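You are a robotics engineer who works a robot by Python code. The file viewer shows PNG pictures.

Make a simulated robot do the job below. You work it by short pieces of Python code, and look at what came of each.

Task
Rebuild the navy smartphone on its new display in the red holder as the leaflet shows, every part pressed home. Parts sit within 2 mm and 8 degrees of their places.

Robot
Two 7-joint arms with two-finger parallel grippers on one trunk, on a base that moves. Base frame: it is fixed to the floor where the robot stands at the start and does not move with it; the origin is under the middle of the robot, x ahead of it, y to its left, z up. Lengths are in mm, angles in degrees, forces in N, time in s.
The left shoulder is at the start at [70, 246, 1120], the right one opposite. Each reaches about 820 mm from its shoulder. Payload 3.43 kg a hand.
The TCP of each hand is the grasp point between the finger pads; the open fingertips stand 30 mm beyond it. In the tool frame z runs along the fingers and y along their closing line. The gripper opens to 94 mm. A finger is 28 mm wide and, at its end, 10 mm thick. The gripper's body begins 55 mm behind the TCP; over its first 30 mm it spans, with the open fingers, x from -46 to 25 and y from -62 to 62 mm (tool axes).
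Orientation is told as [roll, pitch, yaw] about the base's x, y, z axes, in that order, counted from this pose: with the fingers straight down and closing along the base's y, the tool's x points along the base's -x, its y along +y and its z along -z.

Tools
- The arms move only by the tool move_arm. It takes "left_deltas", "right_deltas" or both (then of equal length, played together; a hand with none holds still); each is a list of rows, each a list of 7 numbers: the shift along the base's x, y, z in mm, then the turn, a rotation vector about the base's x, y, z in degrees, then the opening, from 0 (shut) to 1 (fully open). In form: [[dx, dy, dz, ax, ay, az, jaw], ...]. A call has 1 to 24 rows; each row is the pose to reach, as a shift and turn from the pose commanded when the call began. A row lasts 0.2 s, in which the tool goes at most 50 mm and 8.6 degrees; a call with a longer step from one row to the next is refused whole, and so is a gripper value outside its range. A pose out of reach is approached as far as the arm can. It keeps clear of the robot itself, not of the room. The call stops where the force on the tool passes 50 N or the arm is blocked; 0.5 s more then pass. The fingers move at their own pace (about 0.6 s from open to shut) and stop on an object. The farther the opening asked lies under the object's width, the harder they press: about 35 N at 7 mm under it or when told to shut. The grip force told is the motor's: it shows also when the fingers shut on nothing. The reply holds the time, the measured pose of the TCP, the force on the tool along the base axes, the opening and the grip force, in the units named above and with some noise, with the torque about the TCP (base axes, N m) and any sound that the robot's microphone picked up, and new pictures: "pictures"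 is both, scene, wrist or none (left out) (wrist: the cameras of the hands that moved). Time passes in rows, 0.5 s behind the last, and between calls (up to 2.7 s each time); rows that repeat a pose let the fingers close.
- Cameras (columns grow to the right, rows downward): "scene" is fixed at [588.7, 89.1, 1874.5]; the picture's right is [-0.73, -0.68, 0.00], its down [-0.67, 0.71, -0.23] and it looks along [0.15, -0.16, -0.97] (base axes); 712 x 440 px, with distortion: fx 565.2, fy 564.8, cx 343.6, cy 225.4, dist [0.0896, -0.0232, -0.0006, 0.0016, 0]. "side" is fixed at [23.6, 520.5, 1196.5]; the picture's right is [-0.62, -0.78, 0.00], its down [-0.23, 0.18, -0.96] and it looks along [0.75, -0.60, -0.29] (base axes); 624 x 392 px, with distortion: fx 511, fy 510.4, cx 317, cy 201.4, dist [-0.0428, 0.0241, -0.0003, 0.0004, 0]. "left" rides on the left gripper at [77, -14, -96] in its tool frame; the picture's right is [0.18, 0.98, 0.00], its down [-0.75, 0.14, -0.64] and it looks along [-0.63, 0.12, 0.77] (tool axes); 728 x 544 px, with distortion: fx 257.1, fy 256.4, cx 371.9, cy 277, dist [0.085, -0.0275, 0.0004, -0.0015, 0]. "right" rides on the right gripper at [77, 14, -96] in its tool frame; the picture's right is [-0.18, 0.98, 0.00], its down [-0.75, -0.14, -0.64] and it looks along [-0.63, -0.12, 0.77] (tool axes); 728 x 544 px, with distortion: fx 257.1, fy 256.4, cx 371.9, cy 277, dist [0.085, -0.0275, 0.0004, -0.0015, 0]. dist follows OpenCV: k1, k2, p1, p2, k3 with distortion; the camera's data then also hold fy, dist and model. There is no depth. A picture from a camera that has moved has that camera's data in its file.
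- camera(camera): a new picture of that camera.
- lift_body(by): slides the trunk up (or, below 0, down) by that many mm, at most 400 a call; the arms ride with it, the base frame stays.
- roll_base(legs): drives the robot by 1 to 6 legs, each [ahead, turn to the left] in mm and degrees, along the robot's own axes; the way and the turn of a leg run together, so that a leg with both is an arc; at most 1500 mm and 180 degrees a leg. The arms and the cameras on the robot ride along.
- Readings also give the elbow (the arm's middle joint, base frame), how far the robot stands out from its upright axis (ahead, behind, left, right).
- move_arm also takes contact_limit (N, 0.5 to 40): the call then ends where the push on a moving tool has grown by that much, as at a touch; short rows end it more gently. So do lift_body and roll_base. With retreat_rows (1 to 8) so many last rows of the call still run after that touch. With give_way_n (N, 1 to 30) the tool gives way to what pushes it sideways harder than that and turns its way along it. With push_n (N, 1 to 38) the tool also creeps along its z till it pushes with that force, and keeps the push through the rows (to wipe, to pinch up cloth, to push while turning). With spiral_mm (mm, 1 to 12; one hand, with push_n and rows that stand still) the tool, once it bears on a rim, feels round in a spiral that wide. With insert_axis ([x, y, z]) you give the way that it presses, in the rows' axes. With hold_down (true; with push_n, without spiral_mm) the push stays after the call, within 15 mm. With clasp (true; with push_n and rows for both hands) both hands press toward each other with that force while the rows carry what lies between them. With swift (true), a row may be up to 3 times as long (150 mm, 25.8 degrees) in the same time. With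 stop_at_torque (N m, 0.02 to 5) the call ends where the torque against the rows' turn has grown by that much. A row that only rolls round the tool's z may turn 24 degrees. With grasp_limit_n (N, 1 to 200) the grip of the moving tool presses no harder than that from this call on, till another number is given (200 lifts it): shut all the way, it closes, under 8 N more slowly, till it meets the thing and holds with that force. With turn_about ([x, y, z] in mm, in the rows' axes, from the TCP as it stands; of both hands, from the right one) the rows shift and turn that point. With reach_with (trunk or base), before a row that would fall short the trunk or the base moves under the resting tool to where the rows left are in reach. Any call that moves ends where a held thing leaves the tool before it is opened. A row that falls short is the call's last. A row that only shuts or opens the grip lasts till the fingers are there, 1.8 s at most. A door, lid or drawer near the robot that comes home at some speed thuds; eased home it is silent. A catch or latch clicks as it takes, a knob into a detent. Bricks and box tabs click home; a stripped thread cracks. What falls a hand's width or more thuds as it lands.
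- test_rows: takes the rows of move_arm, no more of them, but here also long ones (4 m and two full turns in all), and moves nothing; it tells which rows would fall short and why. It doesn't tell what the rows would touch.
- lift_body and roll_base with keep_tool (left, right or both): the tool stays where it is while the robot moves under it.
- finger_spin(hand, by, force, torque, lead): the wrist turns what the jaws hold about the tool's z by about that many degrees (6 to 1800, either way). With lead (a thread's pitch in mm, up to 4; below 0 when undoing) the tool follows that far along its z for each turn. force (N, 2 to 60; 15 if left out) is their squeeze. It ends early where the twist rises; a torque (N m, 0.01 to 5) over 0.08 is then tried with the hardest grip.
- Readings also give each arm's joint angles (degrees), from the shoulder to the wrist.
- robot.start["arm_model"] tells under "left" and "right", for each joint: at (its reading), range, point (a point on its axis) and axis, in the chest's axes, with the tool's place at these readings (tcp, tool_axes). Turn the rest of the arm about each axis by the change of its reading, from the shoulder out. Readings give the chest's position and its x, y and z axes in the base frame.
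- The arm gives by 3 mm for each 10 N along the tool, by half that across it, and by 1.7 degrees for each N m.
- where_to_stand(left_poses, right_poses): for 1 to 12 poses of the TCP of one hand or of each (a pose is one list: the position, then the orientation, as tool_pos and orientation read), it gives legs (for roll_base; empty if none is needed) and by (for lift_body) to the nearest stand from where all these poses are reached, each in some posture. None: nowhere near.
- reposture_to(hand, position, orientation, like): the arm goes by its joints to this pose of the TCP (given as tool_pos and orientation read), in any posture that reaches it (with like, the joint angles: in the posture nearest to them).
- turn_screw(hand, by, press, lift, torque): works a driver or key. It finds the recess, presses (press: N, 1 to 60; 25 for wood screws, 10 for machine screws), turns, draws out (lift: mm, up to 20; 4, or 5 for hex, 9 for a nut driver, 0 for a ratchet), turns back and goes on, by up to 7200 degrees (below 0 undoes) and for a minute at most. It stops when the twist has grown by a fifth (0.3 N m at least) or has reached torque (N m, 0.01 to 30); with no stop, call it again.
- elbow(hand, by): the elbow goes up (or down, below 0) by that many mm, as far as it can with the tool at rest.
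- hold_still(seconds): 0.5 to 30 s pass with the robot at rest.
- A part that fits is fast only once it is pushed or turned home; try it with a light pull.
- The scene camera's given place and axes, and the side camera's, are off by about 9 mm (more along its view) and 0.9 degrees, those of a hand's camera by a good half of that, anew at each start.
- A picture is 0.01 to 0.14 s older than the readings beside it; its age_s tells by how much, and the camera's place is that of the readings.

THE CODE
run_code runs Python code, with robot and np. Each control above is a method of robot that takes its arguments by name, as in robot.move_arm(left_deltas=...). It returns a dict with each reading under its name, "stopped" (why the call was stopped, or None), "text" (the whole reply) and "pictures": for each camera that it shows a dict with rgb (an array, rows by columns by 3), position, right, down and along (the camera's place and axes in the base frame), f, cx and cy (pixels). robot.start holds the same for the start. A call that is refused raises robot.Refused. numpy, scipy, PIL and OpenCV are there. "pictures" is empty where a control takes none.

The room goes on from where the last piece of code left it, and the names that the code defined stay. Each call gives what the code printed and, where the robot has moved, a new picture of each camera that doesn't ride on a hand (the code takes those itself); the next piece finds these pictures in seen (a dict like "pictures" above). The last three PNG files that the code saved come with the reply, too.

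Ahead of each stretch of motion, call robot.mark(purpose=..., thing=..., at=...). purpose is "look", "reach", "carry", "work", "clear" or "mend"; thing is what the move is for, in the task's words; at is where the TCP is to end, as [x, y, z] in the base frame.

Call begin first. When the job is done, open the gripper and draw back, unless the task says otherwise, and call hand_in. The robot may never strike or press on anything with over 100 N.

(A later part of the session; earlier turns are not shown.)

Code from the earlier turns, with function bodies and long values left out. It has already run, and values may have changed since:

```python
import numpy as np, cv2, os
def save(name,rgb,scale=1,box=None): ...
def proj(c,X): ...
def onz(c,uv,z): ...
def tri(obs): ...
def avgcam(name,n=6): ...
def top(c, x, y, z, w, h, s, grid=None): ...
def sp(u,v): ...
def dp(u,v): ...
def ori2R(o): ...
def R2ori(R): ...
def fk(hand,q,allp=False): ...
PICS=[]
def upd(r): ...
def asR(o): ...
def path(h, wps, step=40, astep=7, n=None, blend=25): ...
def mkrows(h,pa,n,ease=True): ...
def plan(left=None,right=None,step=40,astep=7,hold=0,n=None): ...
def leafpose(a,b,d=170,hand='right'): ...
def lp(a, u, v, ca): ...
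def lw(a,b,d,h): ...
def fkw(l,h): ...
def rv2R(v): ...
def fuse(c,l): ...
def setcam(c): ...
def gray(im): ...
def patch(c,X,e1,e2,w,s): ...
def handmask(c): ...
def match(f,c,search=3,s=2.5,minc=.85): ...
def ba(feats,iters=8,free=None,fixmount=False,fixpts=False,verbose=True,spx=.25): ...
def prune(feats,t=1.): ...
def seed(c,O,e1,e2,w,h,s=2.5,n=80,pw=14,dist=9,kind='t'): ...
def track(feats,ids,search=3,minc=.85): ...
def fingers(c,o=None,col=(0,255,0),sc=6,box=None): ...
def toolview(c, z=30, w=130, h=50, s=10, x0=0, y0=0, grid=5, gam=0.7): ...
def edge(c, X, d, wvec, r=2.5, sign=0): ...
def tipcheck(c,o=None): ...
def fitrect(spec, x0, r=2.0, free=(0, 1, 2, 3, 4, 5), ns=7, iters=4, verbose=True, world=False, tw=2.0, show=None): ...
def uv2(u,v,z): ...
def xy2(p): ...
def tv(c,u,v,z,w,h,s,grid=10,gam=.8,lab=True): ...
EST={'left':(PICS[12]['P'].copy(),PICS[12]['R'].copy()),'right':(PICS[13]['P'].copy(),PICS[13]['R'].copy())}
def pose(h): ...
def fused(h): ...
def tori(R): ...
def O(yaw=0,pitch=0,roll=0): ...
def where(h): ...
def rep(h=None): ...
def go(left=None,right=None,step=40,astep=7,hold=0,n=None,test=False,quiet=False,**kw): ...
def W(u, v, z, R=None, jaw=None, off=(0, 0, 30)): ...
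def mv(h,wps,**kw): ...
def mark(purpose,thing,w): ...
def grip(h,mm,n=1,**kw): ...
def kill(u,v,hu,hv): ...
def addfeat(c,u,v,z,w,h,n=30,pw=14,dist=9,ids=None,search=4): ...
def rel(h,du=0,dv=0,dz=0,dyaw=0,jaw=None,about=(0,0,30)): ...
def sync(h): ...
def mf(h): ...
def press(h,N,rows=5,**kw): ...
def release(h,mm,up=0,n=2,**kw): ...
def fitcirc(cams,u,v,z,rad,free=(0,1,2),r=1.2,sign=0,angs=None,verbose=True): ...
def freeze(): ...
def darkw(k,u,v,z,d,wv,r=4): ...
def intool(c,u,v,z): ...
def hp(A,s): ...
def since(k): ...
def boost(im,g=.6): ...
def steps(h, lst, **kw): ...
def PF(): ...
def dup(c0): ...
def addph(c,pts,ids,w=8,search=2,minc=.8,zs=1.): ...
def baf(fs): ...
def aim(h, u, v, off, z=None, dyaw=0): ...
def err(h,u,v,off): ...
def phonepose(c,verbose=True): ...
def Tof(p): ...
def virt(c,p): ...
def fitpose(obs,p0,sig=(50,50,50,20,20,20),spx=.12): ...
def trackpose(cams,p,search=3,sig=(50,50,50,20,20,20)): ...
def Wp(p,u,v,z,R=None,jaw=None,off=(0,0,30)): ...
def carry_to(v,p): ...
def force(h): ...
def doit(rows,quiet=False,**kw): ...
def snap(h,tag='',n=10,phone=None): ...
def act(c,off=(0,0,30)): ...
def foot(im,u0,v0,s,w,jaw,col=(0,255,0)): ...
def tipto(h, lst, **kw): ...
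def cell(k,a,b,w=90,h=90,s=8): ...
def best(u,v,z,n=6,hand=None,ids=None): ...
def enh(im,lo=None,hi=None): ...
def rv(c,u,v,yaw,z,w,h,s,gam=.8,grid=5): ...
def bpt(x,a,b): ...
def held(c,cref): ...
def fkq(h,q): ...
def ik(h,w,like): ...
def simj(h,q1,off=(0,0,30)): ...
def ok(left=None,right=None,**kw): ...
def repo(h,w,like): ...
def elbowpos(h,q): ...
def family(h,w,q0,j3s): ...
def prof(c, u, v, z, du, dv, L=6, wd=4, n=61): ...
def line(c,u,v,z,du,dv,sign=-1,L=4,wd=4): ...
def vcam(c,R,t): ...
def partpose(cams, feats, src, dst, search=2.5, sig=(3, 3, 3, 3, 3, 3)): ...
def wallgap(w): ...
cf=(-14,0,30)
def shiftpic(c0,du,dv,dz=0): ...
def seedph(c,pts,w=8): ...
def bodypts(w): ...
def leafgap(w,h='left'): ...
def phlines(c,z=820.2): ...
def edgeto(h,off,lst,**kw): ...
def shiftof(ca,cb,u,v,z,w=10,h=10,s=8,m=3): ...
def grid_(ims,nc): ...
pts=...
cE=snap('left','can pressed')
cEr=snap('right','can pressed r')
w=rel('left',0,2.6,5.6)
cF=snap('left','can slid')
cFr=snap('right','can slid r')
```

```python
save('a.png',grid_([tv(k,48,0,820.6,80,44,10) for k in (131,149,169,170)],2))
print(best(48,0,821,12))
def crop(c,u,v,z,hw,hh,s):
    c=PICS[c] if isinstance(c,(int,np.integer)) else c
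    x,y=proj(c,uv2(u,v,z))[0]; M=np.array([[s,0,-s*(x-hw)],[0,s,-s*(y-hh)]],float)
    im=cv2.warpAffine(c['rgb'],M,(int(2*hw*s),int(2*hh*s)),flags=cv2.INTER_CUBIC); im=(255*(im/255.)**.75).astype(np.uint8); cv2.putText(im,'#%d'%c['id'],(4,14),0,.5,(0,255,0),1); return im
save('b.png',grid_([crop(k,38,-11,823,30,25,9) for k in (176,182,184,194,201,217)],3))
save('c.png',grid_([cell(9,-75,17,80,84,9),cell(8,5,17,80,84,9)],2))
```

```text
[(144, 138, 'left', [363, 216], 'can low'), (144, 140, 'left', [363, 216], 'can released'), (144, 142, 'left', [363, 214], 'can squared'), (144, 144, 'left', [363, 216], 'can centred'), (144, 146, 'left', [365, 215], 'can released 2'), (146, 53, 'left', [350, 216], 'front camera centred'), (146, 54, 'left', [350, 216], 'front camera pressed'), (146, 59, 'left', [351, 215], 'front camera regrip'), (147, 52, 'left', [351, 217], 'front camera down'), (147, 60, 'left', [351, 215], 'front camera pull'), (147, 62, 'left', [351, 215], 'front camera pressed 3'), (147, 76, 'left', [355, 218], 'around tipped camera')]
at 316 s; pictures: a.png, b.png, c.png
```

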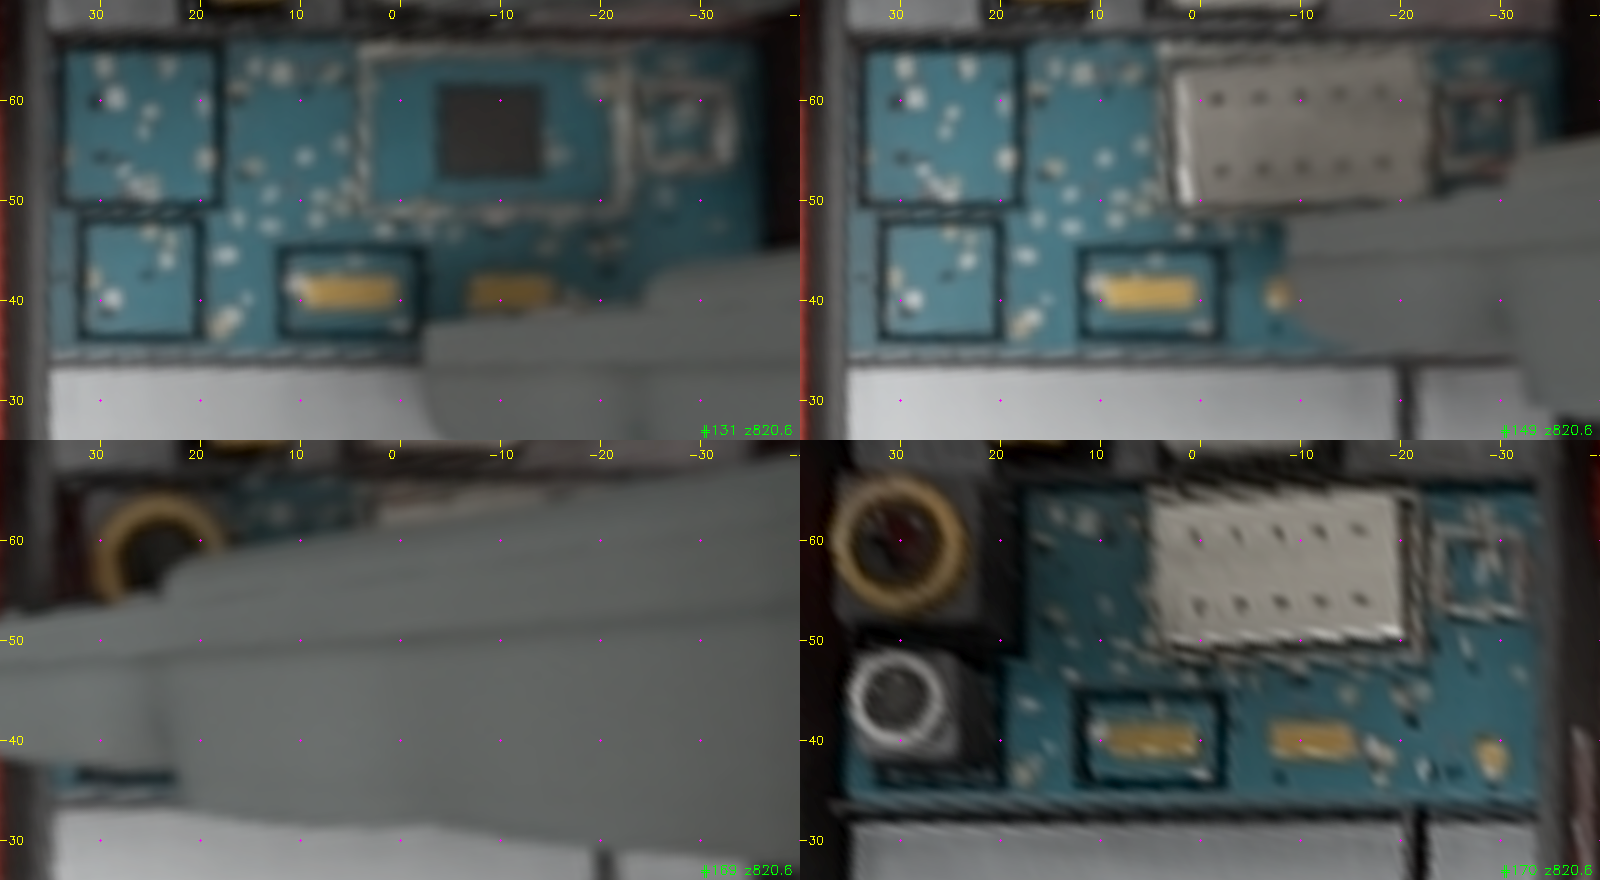

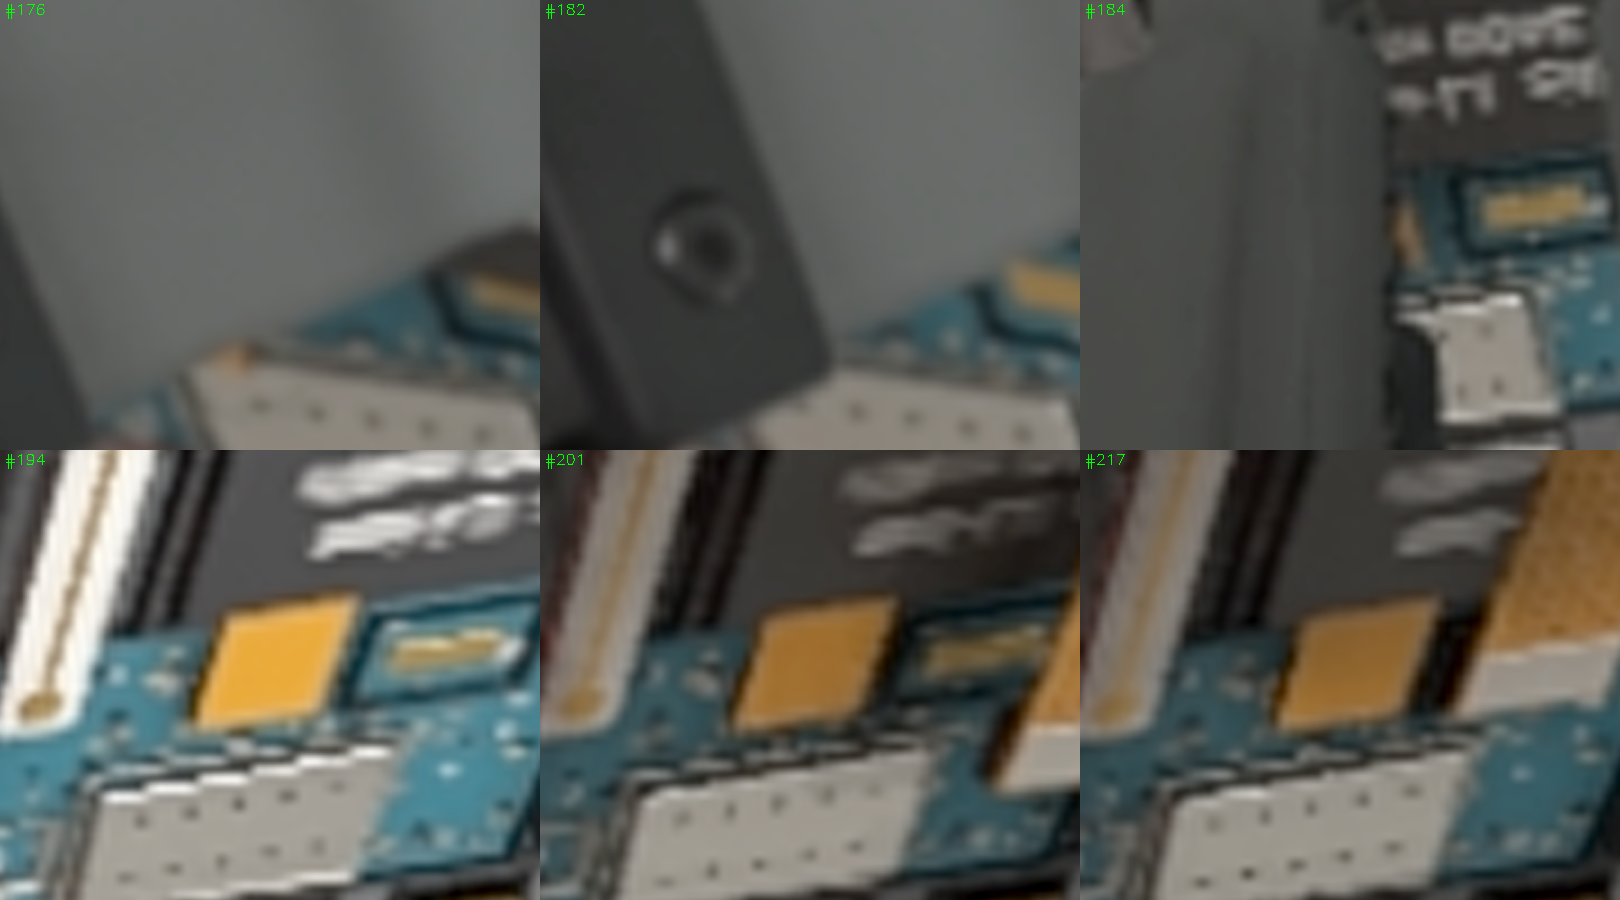

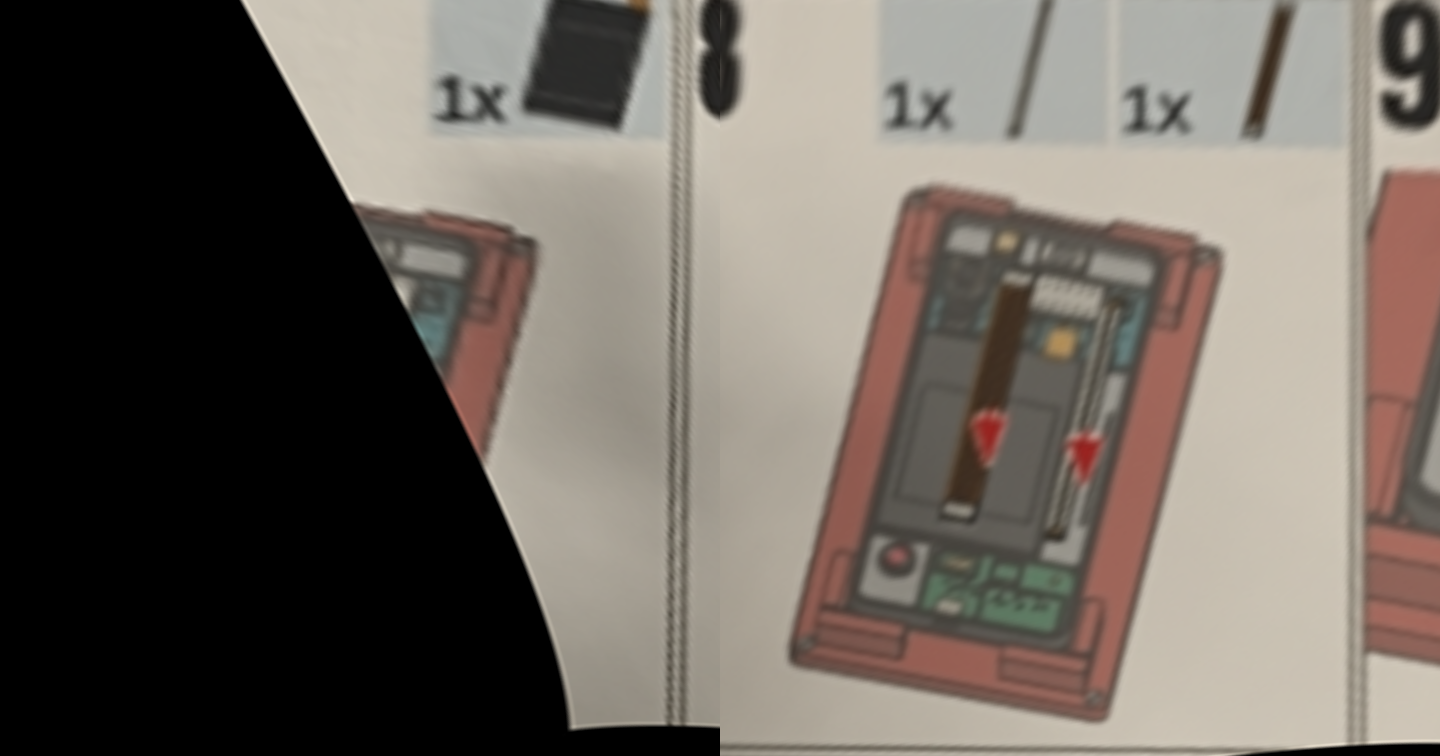

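```python
ids=[c['id'] for c in PICS[16:] ]
b=best(38,-11,823,40,ids=list(range(181,223)))
print([(x[0],x[1],x[2][0]) for x in b])
ks=[181,182,184,187,189,190,193,194,196,197,200,202,204,207,209,211,216,217]
save('a.png',grid_([tv(k,38,-11,823,30,26,8) for k in ks],6))
# battery on its riser
print([(c['id'],c['hand'][0],c['tag']) for c in PICS[0:130]])
```

```text
[(154, 219, 'l'), (155, 221, 'l'), (157, 218, 'l'), (184, 207, 'l'), (184, 212, 'l'), (184, 214, 'l'), (185, 190, 'r'), (185, 191, 'r'), (186, 183, 'r'), (186, 192, 'r'), (187, 181, 'r'), (187, 216, 'l'), (188, 193, 'r'), (188, 209, 'l'), (188, 211, 'l'), (189, 189, 'r'), (193, 202, 'l'), (194, 204, 'l'), (194, 205, 'l'), (198, 200, 'l'), (207, 184, 'r'), (258, 182, 'l'), (266, 206, 'r'), (266, 213, 'r'), (267, 194, 'r'), (267, 201, 'r'), (267, 203, 'r'), (267, 208, 'r'), (267, 210, 'r'), (267, 215, 'r'), (267, 217, 'r'), (267, 220, 'r'), (267, 222, 'r')]
[(0, 'l', 'start'), (1, 'r', 'start'), (2, 'l', 'predrive'), (3, 'r', 'predrive'), (4, 'l', 'leaf0'), (5, 'r', 'leaf0'), (6, 'l', 'leaf1'), (7, 'r', 'leaf1'), (8, 'l', 'leaf2'), (9, 'r', 'leaf2'), (10, 'l', 'leaf3'), (11, 'r', 'leaf3'), (12, 'l', 'hov1'), (13, 'r', 'hov1'), (14, 's', 'start'), (15, 's', 'start'), (16, 'l', 'above display'), (17, 'l', 'display gripped'), (18, 'l', 'display over holder'), (19, 'r', 'display over holder'), (20, 'l', 'display down'), (21, 'l', 'display pressed'), (22, 'l', 'display pull'), (23, 'l', 'above frame'), (24, 'r', 'display placed'), (25, 'l', 'frame gripped'), (26, 'l', 'frame over holder'), (27, 'r', 'frame over holder'), (28, 'l', 'frame down'), (29, 'l', 'frame pressed'), (30, 'l', 'frame placed'), (31, 'r', 'frame placed'), (32, 'l', 'above front camera'), (33, 'r', 'above motor'), (34, 'r', 'above motor'), (35, 'r',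 'touch table'), (36, 'r', 'motor gripped'), (37, 'r', 'motor over ring'), (38, 'r', 'motor just over ring'), (39, 'r', 'motor down'), (40, 'r', 'motor pressed'), (41, 'r', 'motor released'), (42, 'r', 'motor pressed 2'), (43, 'r', 'motor after press'), (44, 'r', 'motor regrip'), (45, 'r', 'motor pull'), (46, 'r', 'waiting'), (47, 'r', 'waiting'), (48, 'l', 'around front camera'), (49, 'l', 'front camera gripped'), (50, 'l', 'front camera over pocket'), (51, 'l', 'front camera near'), (52, 'l', 'front camera down'), (53, 'l', 'front camera centred'), (54, 'l', 'front camera pressed'), (55, 'l', 'front camera released'), (56, 'l', 'front camera touch'), (57, 'l', 'front camera pressed 2'), (58, 'l', 'front camera after press'), (59, 'l', 'front camera regrip'), (60, 'l', 'front camera pull'), (61, 'r', 'watch pull'), (62, 'l', 'front camera pressed 3'), (63, 'l', 'front camera check'), (64, 'r', 'front camera check'), (65, 'r', 'front camera check'), (66, 'l', 'above phone'), (67, 'r', 'above phone'), (68, 'l', 'phone gripped'), (69, 'l', 'phone over nest'), (70, 'r', 'phone over nest'), (71, 'l', 'phone down'), (72, 'l', 'front camera tipped'), (73, 'r', 'front camera tipped'), (74, 'r', 'front camera tipped'), (75, 'l', 'over tipped camera'), (76, 'l', 'around tipped camera'), (77, 'l', 'tipped camera gripped'), (78, 'l', 'tipped camera lifted'), (79, 'r', 'tipped camera lifted'), (80, 'l', 'tipped camera on floor'), (81, 'l', 'camera flat'), (82, 'l', 'camera flat 2'), (83, 'l', 'flat camera gripped'), (84, 'r', 'above earpiece'), (85, 'r', 'around earpiece'), (86, 'r', 'earpiece gripped'), (87, 'r', 'earpiece over pocket'), (88, 'r', 'earpiece near'), (89, 'r', 'earpiece down'), (90, 'r', 'earpiece released'), (91, 'r', 'earpiece pressed'), (92, 'r', 'earpiece check'),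 (93, 'r', 'handover 0'), (94, 'l', 'handover 0'), (95, 'r', 'handover 1'), (96, 'l', 'handover 1'), (97, 'r', 'handover 2'), (98, 'r', 'handover 3'), (99, 'r', 'front camera over pocket'), (100, 'l', 'toward sub board'), (101, 'r', 'front camera near'), (102, 'r', 'front camera down'), (103, 'r', 'fc_in'), (104, 'r', 'fc_in'), (105, 'r', 'fc_press'), (106, 'r', 'after_fc'), (107, 'l', 'sub0'), (108, 'l', 'sub1'), (109, 'r', 'wait1'), (110, 'l', 'sub2'), (111, 'l', 'sub3'), (112, 'l', 'sub4'), (113, 'l', 'sub grip'), (114, 'l', 'sub lifted'), (115, 'l', 'sub over bay'), (116, 'l', 'sub over bay'), (117, 'l', 'sub over bay'), (118, 'l', 'sub at rim'), (119, 'l', 'sub down'), (120, 'l', 'sub pressed'), (121, 'l', 'sub pressed 2'), (122, 'l', 'after sub'), (123, 'l', 'over main board'), (124, 'l', 'around main board'), (125, 'l', 'main board gripped'), (126, 'l', 'main board over bay'), (127, 'l', 'main board at rim'), (128, 'l', 'main board low'), (129, 'l', 'main board released')]
at 316 s; pictures: a.png
```

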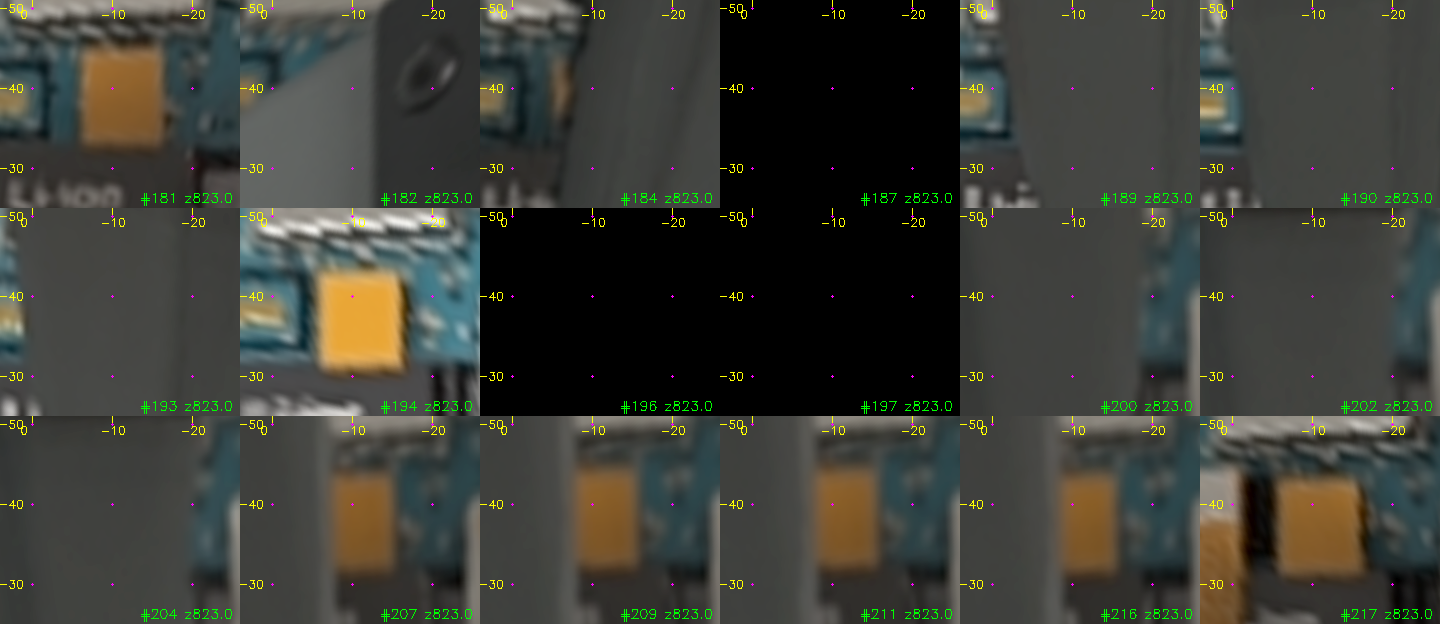

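```python
w=rel('left',0,-1.3,-7); mark('mend','main board',w)
r=steps('left',[(0,-1.0,0,0),(0,-2.0,0,0),(0,-2.0,0,0),(0,-1.3,0,0),(0,-1.3,-2,0),(0,-1.3,-4,0),(0,-1.3,-6,0),(0,-1.3,-7.4,0),(0,-1.3,-7.4,0),(0,-1.3,-7.4,0),(0,-1.3,-7.4,0)]); print(mf('left'))
cG=snap('left','can pressed 2'); cGr=snap('right','can pressed 2 r')
for nm,(u,v,z,w_,h_) in pts.items():
    if nm in('can','flexfar','tab','ear','fcam'): continue
    print('%-9s'%nm,shiftof(PICS[213],cGr,u,v,z,w_,h_), '| left',shiftof(cE,cG,u,v,z,w_,h_))
```

```text
left tip [ 42.02  -9.92 813.87] ori [0.08 8.02 0.05] | read tip [ 41.75 -10.99 822.81] F [-0.4  2.  21.3] T [ 0.08 -0.21  0.  ] open 0.1 grip 27.5 q [97, -6, 49, 76, -43, -60, 107] elb [80, 261, 1236]
  t 318.0 stopped: None chest z 1220.6 ["left joints allow a turn about the tool's z of: [290.0, -80.0]", 'heard: pop']
[ 0.14  1.54 20.88]
pic 223 left can pressed 2 table feat 10 med 0.08 d [-0.19  0.59 -0.37] [-0.02 -0.01  0.08] vs est [-0.33 -0.29  8.64]
   tip [ 41.86 -10.47 822.49] ori [-0.43  7.71 -0.  ]
   cmd tip [ 41.83 -10.06 813.97] ori [0.08 8.02 0.05] g 0.22
pic 224 right can pressed 2 r table feat 6 med 0.06 d [ 0.13 -0.11  0.11] [-0.   -0.01 -0.  ] vs est [-1.36  0.88  0.79]
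   tip [ -16.93 -149.    875.94] ori [ 0.06 -0.08  0.02]
   cmd tip [ -15.73 -149.8   875.21] ori [ 0.09 -0.    0.01] g 0.08
flexend   [0.22, 0.55, 0.98] | left [0.06, 0.83, 0.99]
sfence    [0.21, -0.16, 0.61] | left [0.01, 0.63, 0.9]
gold      [-0.37, 0.27, 0.38] | left [0.04, 0.48, 0.98]
silver    [0.11, 0.11, 0.97] | left [0.1, 0.54, 0.99]
coaxfar   [0.02, -0.11, 0.8] | left [0.29, 0.14, 1.0]
coaxnear  [0.29, 0.71, 0.98] | left [0.25, 0.28, 1.0]
battop    [-0.04, 0.17, 0.96] | left [0.11, -0.13, 0.99]
batbot    [-0.04, 0.19, 0.98] | left [0.0, -0.21, 0.98]
batbotL   [-0.05, 0.39, 0.99] | left [0.04, -0.15, 1.0]
motor     [-0.07, 0.37, 0.98] | left [-0.01, -0.15, 1.0]
usb       [0.1, 0.41, 0.98] | left [3.0, 3.0, 1.0]
subdots   [0.19, 0.39, 0.97] | left [3.0, 3.0, 1.0]
rimTR     [0.2, 0.19, 0.92] | left [0.1, -0.0, 0.99]
rimBR     [0.0, 0.14, 0.99] | left [3.0, 3.0, 1.0]
at 318 s; pictures: scene, side
```

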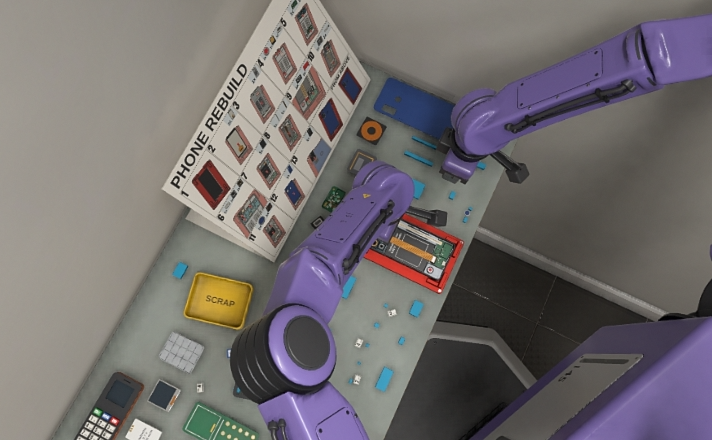

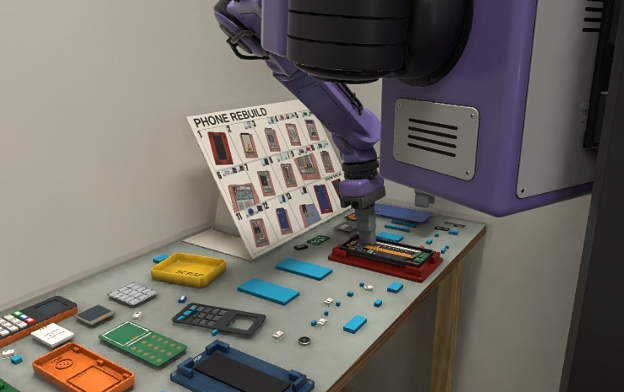

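```python
w=rel('left',0,0,30); mark('mend','main board',w)
r=steps('left',[(0,0,4,0),(0,0,8.5,0),(0,0,18,8),(0,0,30,16)])
cH=snap('left','over can 2'); cHr=snap('right','stack r')
for nm,(u,v,z,w_,h_) in pts.items():
    print('%-9s'%nm,shiftof(PICS[213],cHr,u,v,z,w_,h_), '| left',shiftof(cG,cH,u,v,z,w_,h_) if nm not in ('can','tab','ear','usb','subdots','rimBR') else '')
save('a.png',grid_([tv(213,48,0,822.6,84,66,9),tv(cHr,48,0,822.6,84,66,9)],2))
save('b.png',cH['rgb'],2)
```

```text
left tip [ 41.86  -9.92 844.05] ori [0.09 8.03 0.05] | read tip [ 42.04  -8.89 844.65] F [-0.4  0.1  1.2] T [ 0.03 -0.02 -0.01] open 15.9 grip 0.1 q [100, -5, 49, 78, -40, -62, 108] elb [82, 267, 1254]
  t 319.6 stopped: None chest z 1221.1 ["left joints allow a turn about the tool's z of: [300.0, -90.0]", 'heard: snap']
pic 225 left over can 2 PHONE feat 5 med 0.29 d [ 0.62 -0.11 -0.52] [-0.   -0.02  0.06] vs est [ 0.77  0.75 -0.18]
   tip [ 42.59  -9.12 843.87] ori [0.18 8.09 0.1 ]
   cmd tip [ 42.46  -9.3  843.9 ] ori [0.12 8.05 0.06] g 0.80
pic 226 right stack r table feat 6 med 0.08 d [-0.39 -0.36 -0.01] [-0.01  0.   -0.01] vs est [-0.01 -0.08  0.56]
   tip [ -15.74 -149.85  875.78] ori [0.13 0.   0.04]
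   cmd tip [ -15.73 -149.8   875.26] ori [ 0.1  -0.    0.02] g 0.08
flexend   [0.75, -3.0, 0.64] | left [1.49, -3.0, 0.69]
flexfar   [-2.35, -2.8, 0.48] | left [1.92, -3.0, 0.47]
can       [0.25, 0.49, 0.57] | left 
sfence    [-0.14, 0.93, 0.84] | left [-3.0, 3.0, 0.28]
gold      [-1.09, -1.65, 0.05] | left [1.64, 0.54, 0.59]
silver    [0.69, 1.5, 0.76] | left [1.97, 0.68, 0.96]
tab       [-0.15, 1.11, 0.92] | left 
coaxfar   [0.48, 0.57, 0.93] | left [-1.77, 0.19, 0.87]
coaxnear  [0.06, 1.96, 0.98] | left [-0.54, 0.76, 0.86]
ear       [1.15, 1.18, 0.66] | left 
fcam      [-3.0, -2.74, 0.56] | left [-3.0, 3.0, 0.7]
battop    [0.12, 1.1, 0.94] | left [1.52, 0.51, 0.98]
batbot    [-0.07, 1.3, 0.98] | left [1.47, 0.65, 0.98]
batbotL   [0.15, 1.48, 0.99] | left [1.68, 0.72, 0.99]
motor     [-0.16, 1.66, 0.97] | left [1.48, 0.93, 0.98]
usb       [0.03, 1.93, 0.98] | left 
subdots   [0.11, 1.93, 0.97] | left 
rimTR     [0.38, 0.83, 0.93] | left [2.93, -3.0, 0.27]
rimBR     [-0.13, 1.31, 0.98] | left 
at 320 s; pictures: scene, side, a.png, b.png
```

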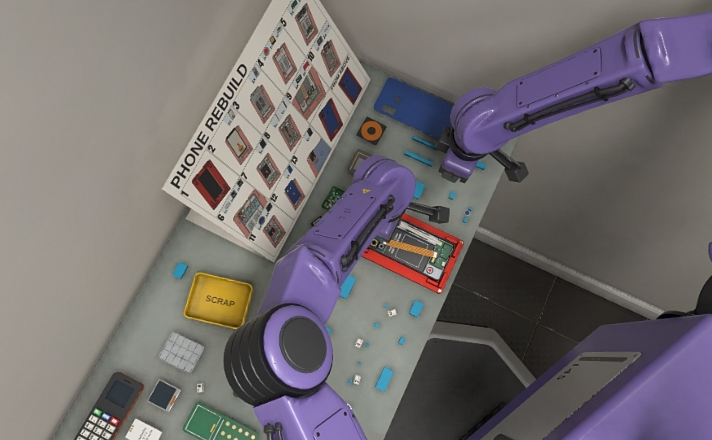

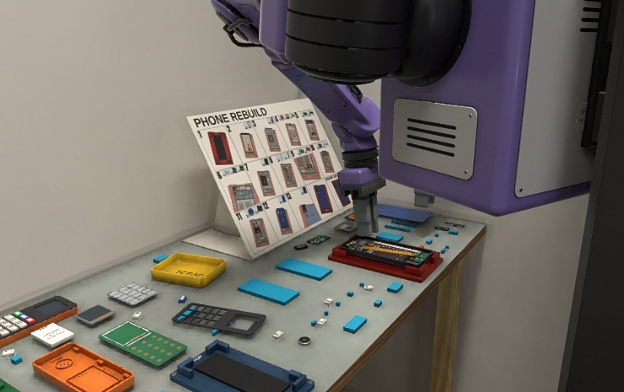

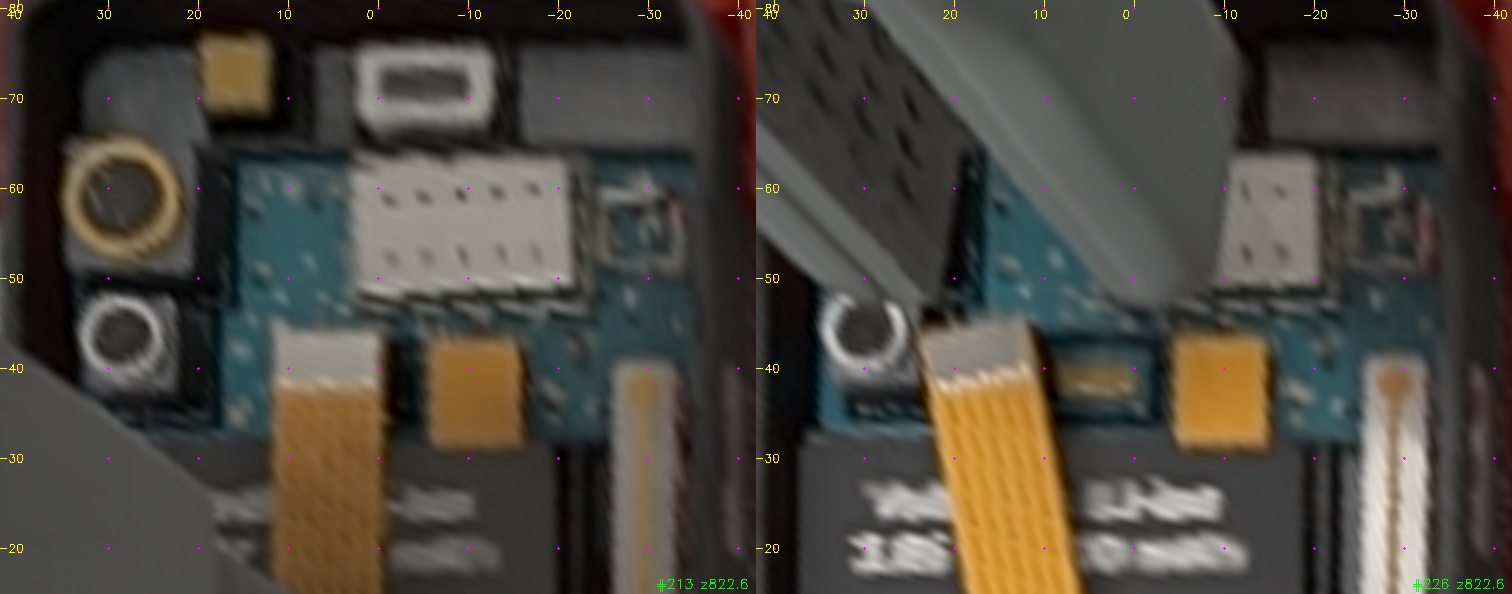

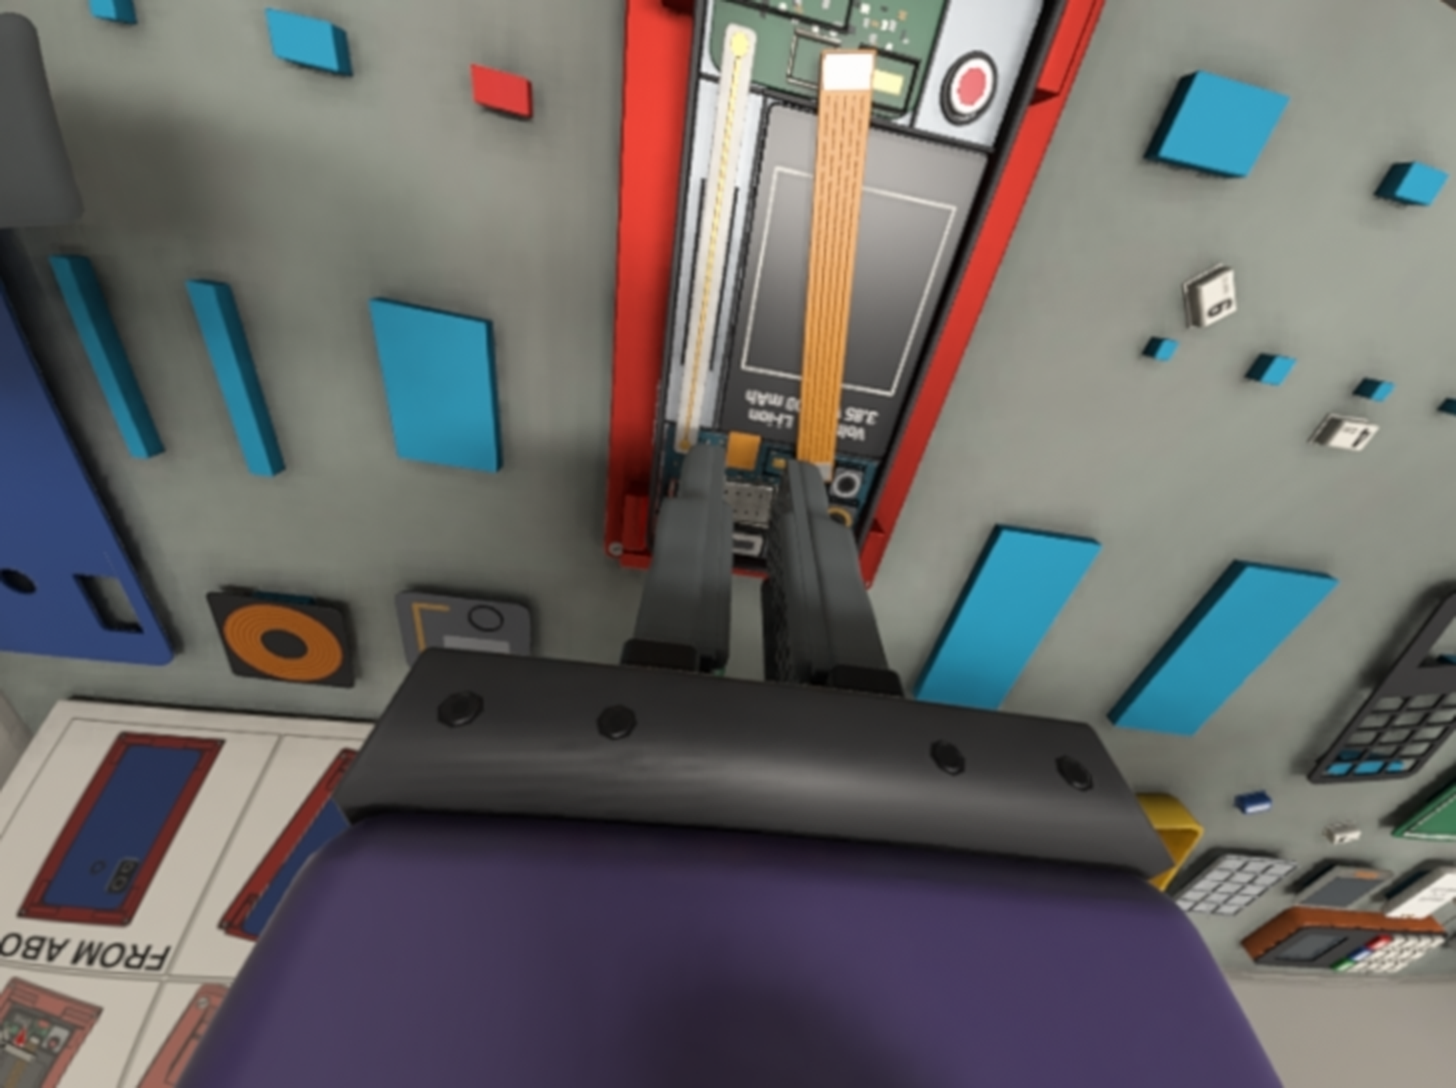

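```python
print([ (xy2(f['X']).round(1).tolist(),len(f['obs']),f.get('dead',False)) for f in PF()])
save('a.png',grid_([tv(cH,0,0,823,100,176,6),tv(cHr,0,0,823,100,176,6)],2))
```

```text
[([-38.7, 30.5, 819.1], 35, False), ([-38.6, 13.0, 818.6], 43, False), ([-38.6, 2.5, 819.0], 38, False), ([-38.6, -15.4, 819.1], 27, False), ([22.7, 30.4, 819.0], 41, False), ([22.6, 12.9, 818.8], 63, False), ([22.5, 2.6, 819.0], 57, False), ([22.5, -15.0, 819.0], 50, False), ([-4.9, -2.8, 818.7], 83, False), ([-4.9, -10.0, 818.8], 83, False), ([7.9, -10.9, 818.8], 62, False), ([-21.0, -11.0, 818.7], 59, False), ([-5.0, 25.0, 818.9], 83, False), ([-5.0, 18.1, 818.8], 83, False), ([8.0, 17.0, 818.8], 81, False), ([-20.9, 16.9, 818.8], 61, False), ([-32.9, -3.0, 818.8], 2, False), ([-33.0, 25.0, 818.9], 1, False), ([13.0, -3.0, 818.9], 1, False), ([13.0, 25.0, 818.9], 1, False), ([45.4, 0.1, 819.0], 7, False), ([45.5, -20.0, 818.9], 1, False), ([57.7, 0.1, 818.8], 6, False), ([57.9, -19.9, 818.7], 15, False), ([72.9, 15.3, 819.3], 3, False), ([73.2, -8.0, 819.3], 5, False), ([73.2, -0.1, 819.3], 5, False), ([67.0, 21.9, 819.9], 5, False), ([67.4, -12.6, 819.3], 8, False), ([33.5, -21.0, 819.9], 51, False), ([-48.3, -20.8, 819.8], 22, False), ([58.0, 0.0, 818.9], 4, False), ([45.5, -0.0, 819.0], 5, False), ([58.0, -20.0, 818.8], 10, False), ([45.5, -20.0, 818.8], 25, False), ([14.0, -28.0, 820.5], 1, False), ([-28.9, -27.5, 819.7], 43, False), ([57.1, -9.8, 820.6], 3, False), ([52.4, -4.0, 820.7], 4, False), ([61.6, -14.3, 820.6], 1, False), ([52.4, -14.5, 820.7], 3, False), ([61.6, -4.0, 820.6], 1, False), ([40.7, 4.7, 820.6], 1, False), ([40.7, -11.0, 820.6], 1, False), ([39.9, 28.7, 820.7], 12, False), ([37.3, 17.0, 820.7], 23, False), ([44.2, 17.0, 820.7], 23, False), ([63.0, 12.0, 820.5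], 16, False), ([60.0, 28.3, 820.2], 11, False), ([51.4, 24.9, 820.5], 17, False), ([39.2, -29.0, 820.6], 1, False), ([54.3, 8.9, 820.7], 13, False), ([49.9, 7.0, 820.7], 7, False), ([-48.3, -20.7, 819.8], 10, False), ([-48.4, -35.0, 820.9], 8, False), ([-78.3, -34.4, 823.5], 8, False), ([-49.5, 15.0, 820.5], 3, False), ([-49.5, -21.0, 820.5], 2, False), ([-49.0, -35.0, 821.0], 8, False), ([-49.0, 35.0, 821.0], 15, False), ([-29.5, -25.0, 821.0], 2, False), ([-29.5, -33.0, 821.0], 2, False), ([-78.0, 34.5, 825.0], 7, False), ([-78.0, -34.5, 825.0], 10, False), ([-78.5, 15.0, 823.0], 14, False), ([-62.5, 25.8, 821.0], 20, False), ([-57.7, 31.0, 821.0], 21, False), ([-57.7, 20.5, 821.0], 21, False), ([57.0, 26.0, 825.8], 2, False), ([73.0, -4.0, 821.8], 2, False), ([73.0, 15.5, 823.0], 2, False), ([57.0, -28.5, 821.5], 2, False), ([78.0, -33.0, 823.0], 2, False)]
at 320 s; pictures: a.png
```

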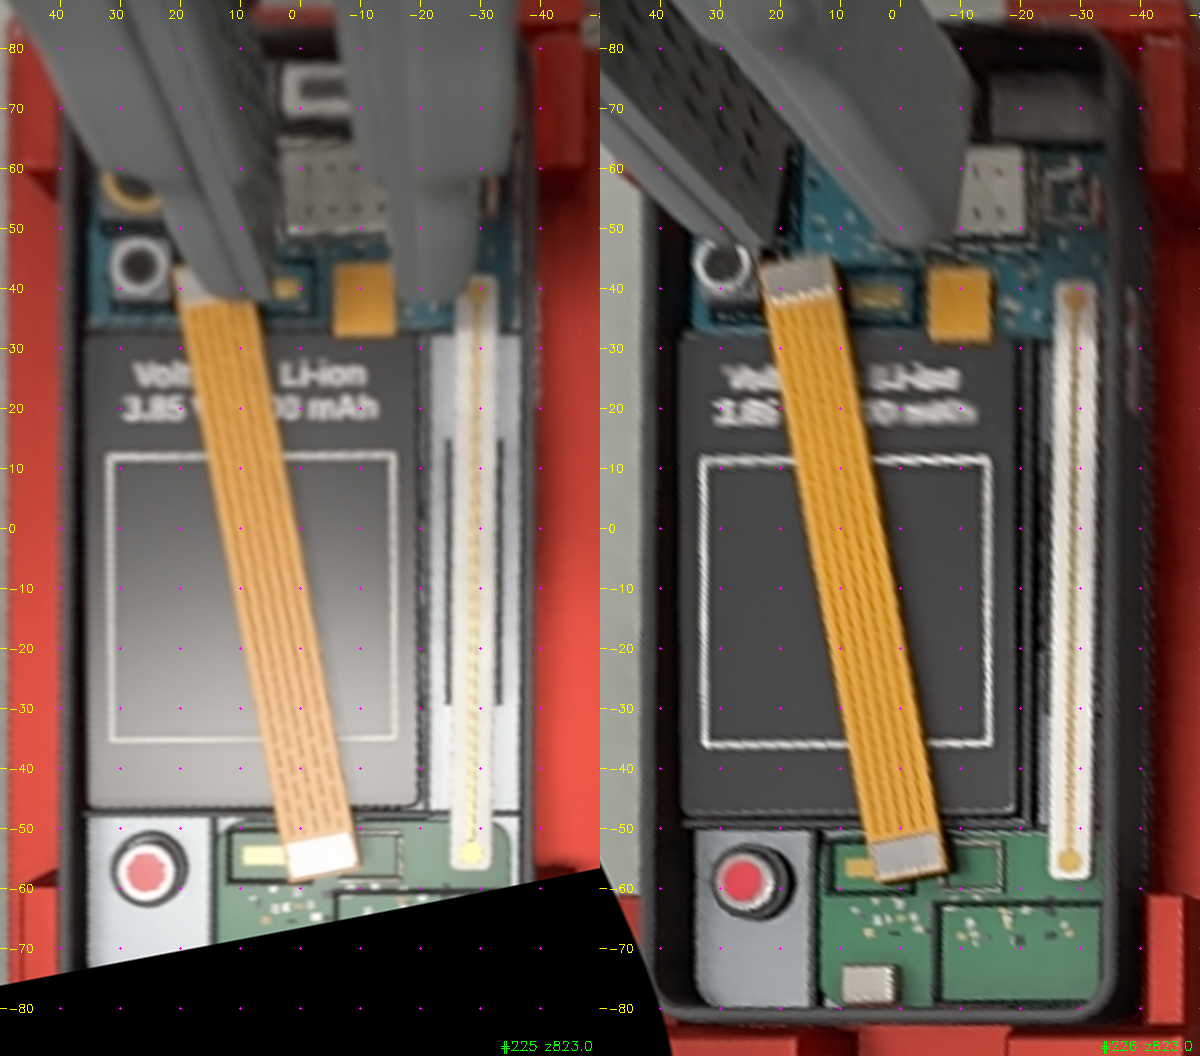

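```python
E0={k:(v[0].copy(),v[1].copy()) for k,v in EST.items()}
cL=snap('left','stack table',n=16,phone=False); cR=snap('right','stack table r',n=16)
def trip(ca,cb,u,v,z,w=10,h=10,it=2):
    # triangulate the patch that camera ca shows at (u,v,z)
    X=uv2(u,v,z)
    for i in range(it):
        u_,v_,z_=xy2(X); s=shiftof(ca,cb,u_,v_,z_,w,h)
        X,e=tri([(ca,proj(ca,X)[0]),(cb,proj(cb,uv2(u_+s[0],v_+s[1],z_))[0])])
    return xy2(X).round(2).tolist(),s[2],round(float(np.abs(e).max()),2)
P=dict(silver=(42.5,26.5,825.5,9,9),tab=(38,-10,823,14,15),coaxfar=(39,-29,822,9,9),coaxnear=(-55,-28,822,9,9),batTL=(12,32,823.1,8,8),batTR=(12,-15,823.1,8,8),batBL=(-35,32,823.1,8,8),batBR=(-35,-15,823.1,8,8),motor=(-58,26.5,822,8,8),flexend=(-55,-2.5,825,14,9),flexmid=(-35,1,825,16,3),pad=(40.7,2,820.6,6,6))
for nm,p in P.items(): print('%-9s'%nm,trip(cL,cR,*p),'| before',trip(PICS[223],PICS[224],p[0],p[1]-1,*p[2:]) if nm not in('tab','flexend','flexmid','pad') else '', trip(PICS[219],PICS[220],p[0],p[1]-1,*p[2:]) if nm not in('tab','flexend','flexmid','pad') else '')
```

```text
pic 227 left stack table table feat 17 med 0.10 d [-0.18  0.09 -0.76] [-0.05  0.07 -0.07] vs est [-0.65  0.36 -0.28]
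   tip [ 41.74  -8.91 843.64] ori [ 0.17  8.18 -0.03]
   cmd tip [ 41.93  -9.01 843.69] ori [0.13 8.09 0.03] g 0.78
pic 228 right stack table r table feat 6 med 0.08 d [-0.39 -0.36 -0.01] [-0.01  0.   -0.01] vs est [-0.01 -0.07  0.52]
   tip [ -15.74 -149.85  875.78] ori [0.13 0.   0.04]
   cmd tip [ -15.73 -149.8   875.29] ori [0.11 0.   0.03] g 0.07
silver    ([41.5, 26.09, 827.2], 0.82, 0.2) | before ([42.31, 24.91, 826.67], 0.96, 0.2) ([42.82, 25.1, 825.96], 0.96, 0.4)
tab       ([37.48, -10.11, 824.31], 0.94, 0.0) | before  
coaxfar   ([38.7, -29.04, 823.09], 0.86, 0.1) | before ([39.07, -30.14, 822.67], 0.95, 0.3) ([39.61, -30.26, 822.01], 0.95, 0.4)
coaxnear  ([-55.33, -27.75, 822.25], 0.94, 0.5) | before ([-56.35, -28.2, 821.2], 0.79, 1.9) ([-56.12, -28.43, 820.69], 0.8, 1.3)
batTL     ([11.46, 31.77, 824.3], 0.97, 0.3) | before ([11.98, 30.24, 824.43], 0.97, 0.3) ([12.3, 30.33, 823.86], 0.97, 0.5)
batTR     ([11.66, -14.95, 823.89], 0.95, 0.1) | before ([12.08, -16.21, 823.91], 0.97, 0.2) ([12.34, -16.26, 823.46], 0.97, 0.4)
batBL     ([-35.32, 31.98, 824.09], 0.74, 0.5) | before ([-34.81, 30.3, 824.71], 0.82, 0.1) ([-34.59, 30.24, 824.16], 0.87, 0.5)
batBR     ([-35.19, -14.87, 823.67], 0.89, 0.3) | before ([-34.74, -16.2, 824.13], 0.84, 0.2) ([-34.51, -16.37, 823.56], 0.64, 0.6)
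motor     ([-58.44, 26.83, 822.19], 0.85, 0.7) | before ([-57.75, 25.14, 823.0], 0.86, 0.0) ([-57.64, 25.08, 822.5], 0.87, 0.4)
flexend   ([-55.37, -2.23, 825.22], 0.78, 0.6) | before  
flexmid   ([-35.85, 1.61, 824.95], 0.81, 0.9) | before  
pad       ([40.02, 1.89, 821.85], 0.92, 0.1) | before
at 320 s; pictures: none, as the robot has not moved
```

```python
Rp=O(0,8)
w2=W(56,-4.5,830,Rp,0,cf); w3=W(56,-4.5,823.2,Rp,0,cf)
mark('mend','main board',w3)
go(left=[w2,w3],step=12)
r=steps('left',[(0,0,-.8*k,0) for k in range(1,6)],contact_limit=2.5)
cI=snap('left','can touch',phone=False); print(act(cI,cf)); cIr=snap('right','can touch r')
```

```text
left tip [ 42.2   -4.46 825.11] ori [-0.02  8.01 -0.01] | read tip [ 42.9   -3.99 824.74] F [-0.1  0.  -0.9] T [-0.03 -0.    0.01] open 0.0 grip 20.2 q [98, -4, 49, 78, -43, -60, 108] elb [82, 270, 1240]
  t 320.8 stopped: None chest z 1217.5 ["left joints allow a turn about the tool's z of: [300.0, -90.0]"]
left tip [ 43.03  -4.29 822.86] ori [-0.16  8.01 -0.05] | read tip [ 43.03  -4.3  822.86] F [-0.1  1.1  1.2] T [ 0.01  0.02 -0.03] open 0.0 grip 20.6 q [98, -4, 49, 78, -43, -60, 108] elb [84, 268, 1240]
  t 322.4 stopped: stopped in row 5 (left hand): the force on the tool changed by as much as was asked; the commanded pose now lies on the row's line, as far along as the tool got chest z 1217.5 ["left joints allow a turn about the tool's z of: [300.0, -90.0]", "stopped in row 5 (left hand): the force on the tool changed by as much as was asked; the commanded pose now lies on the row's line, as far along as the tool got"]
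pic 229 left can touch table feat 8 med 0.06 d [0.02 0.14 0.79] [ 0.    0.01 -0.03] vs est [-0.2   0.05  0.78]
   tip [ 42.82  -4.24 823.64] ori [-0.17  8.02 -0.11]
   cmd tip [ 42.84  -4.25 823.56] ori [-0.16  8.01 -0.07] g 0.90
[ 56.69  -4.27 821.69]
pic 230 right can touch r table feat 6 med 0.10 d [-0.16 -0.4   0.22] [-0.01 -0.   -0.01] vs est [ 0.15 -0.26 -0.76]
   tip [ -15.58 -150.06  874.54] ori [0.1  0.   0.05]
   cmd tip [ -15.72 -149.82  875.24] ori [0.1  0.   0.03] g 0.07
at 322 s; pictures: scene, side
```

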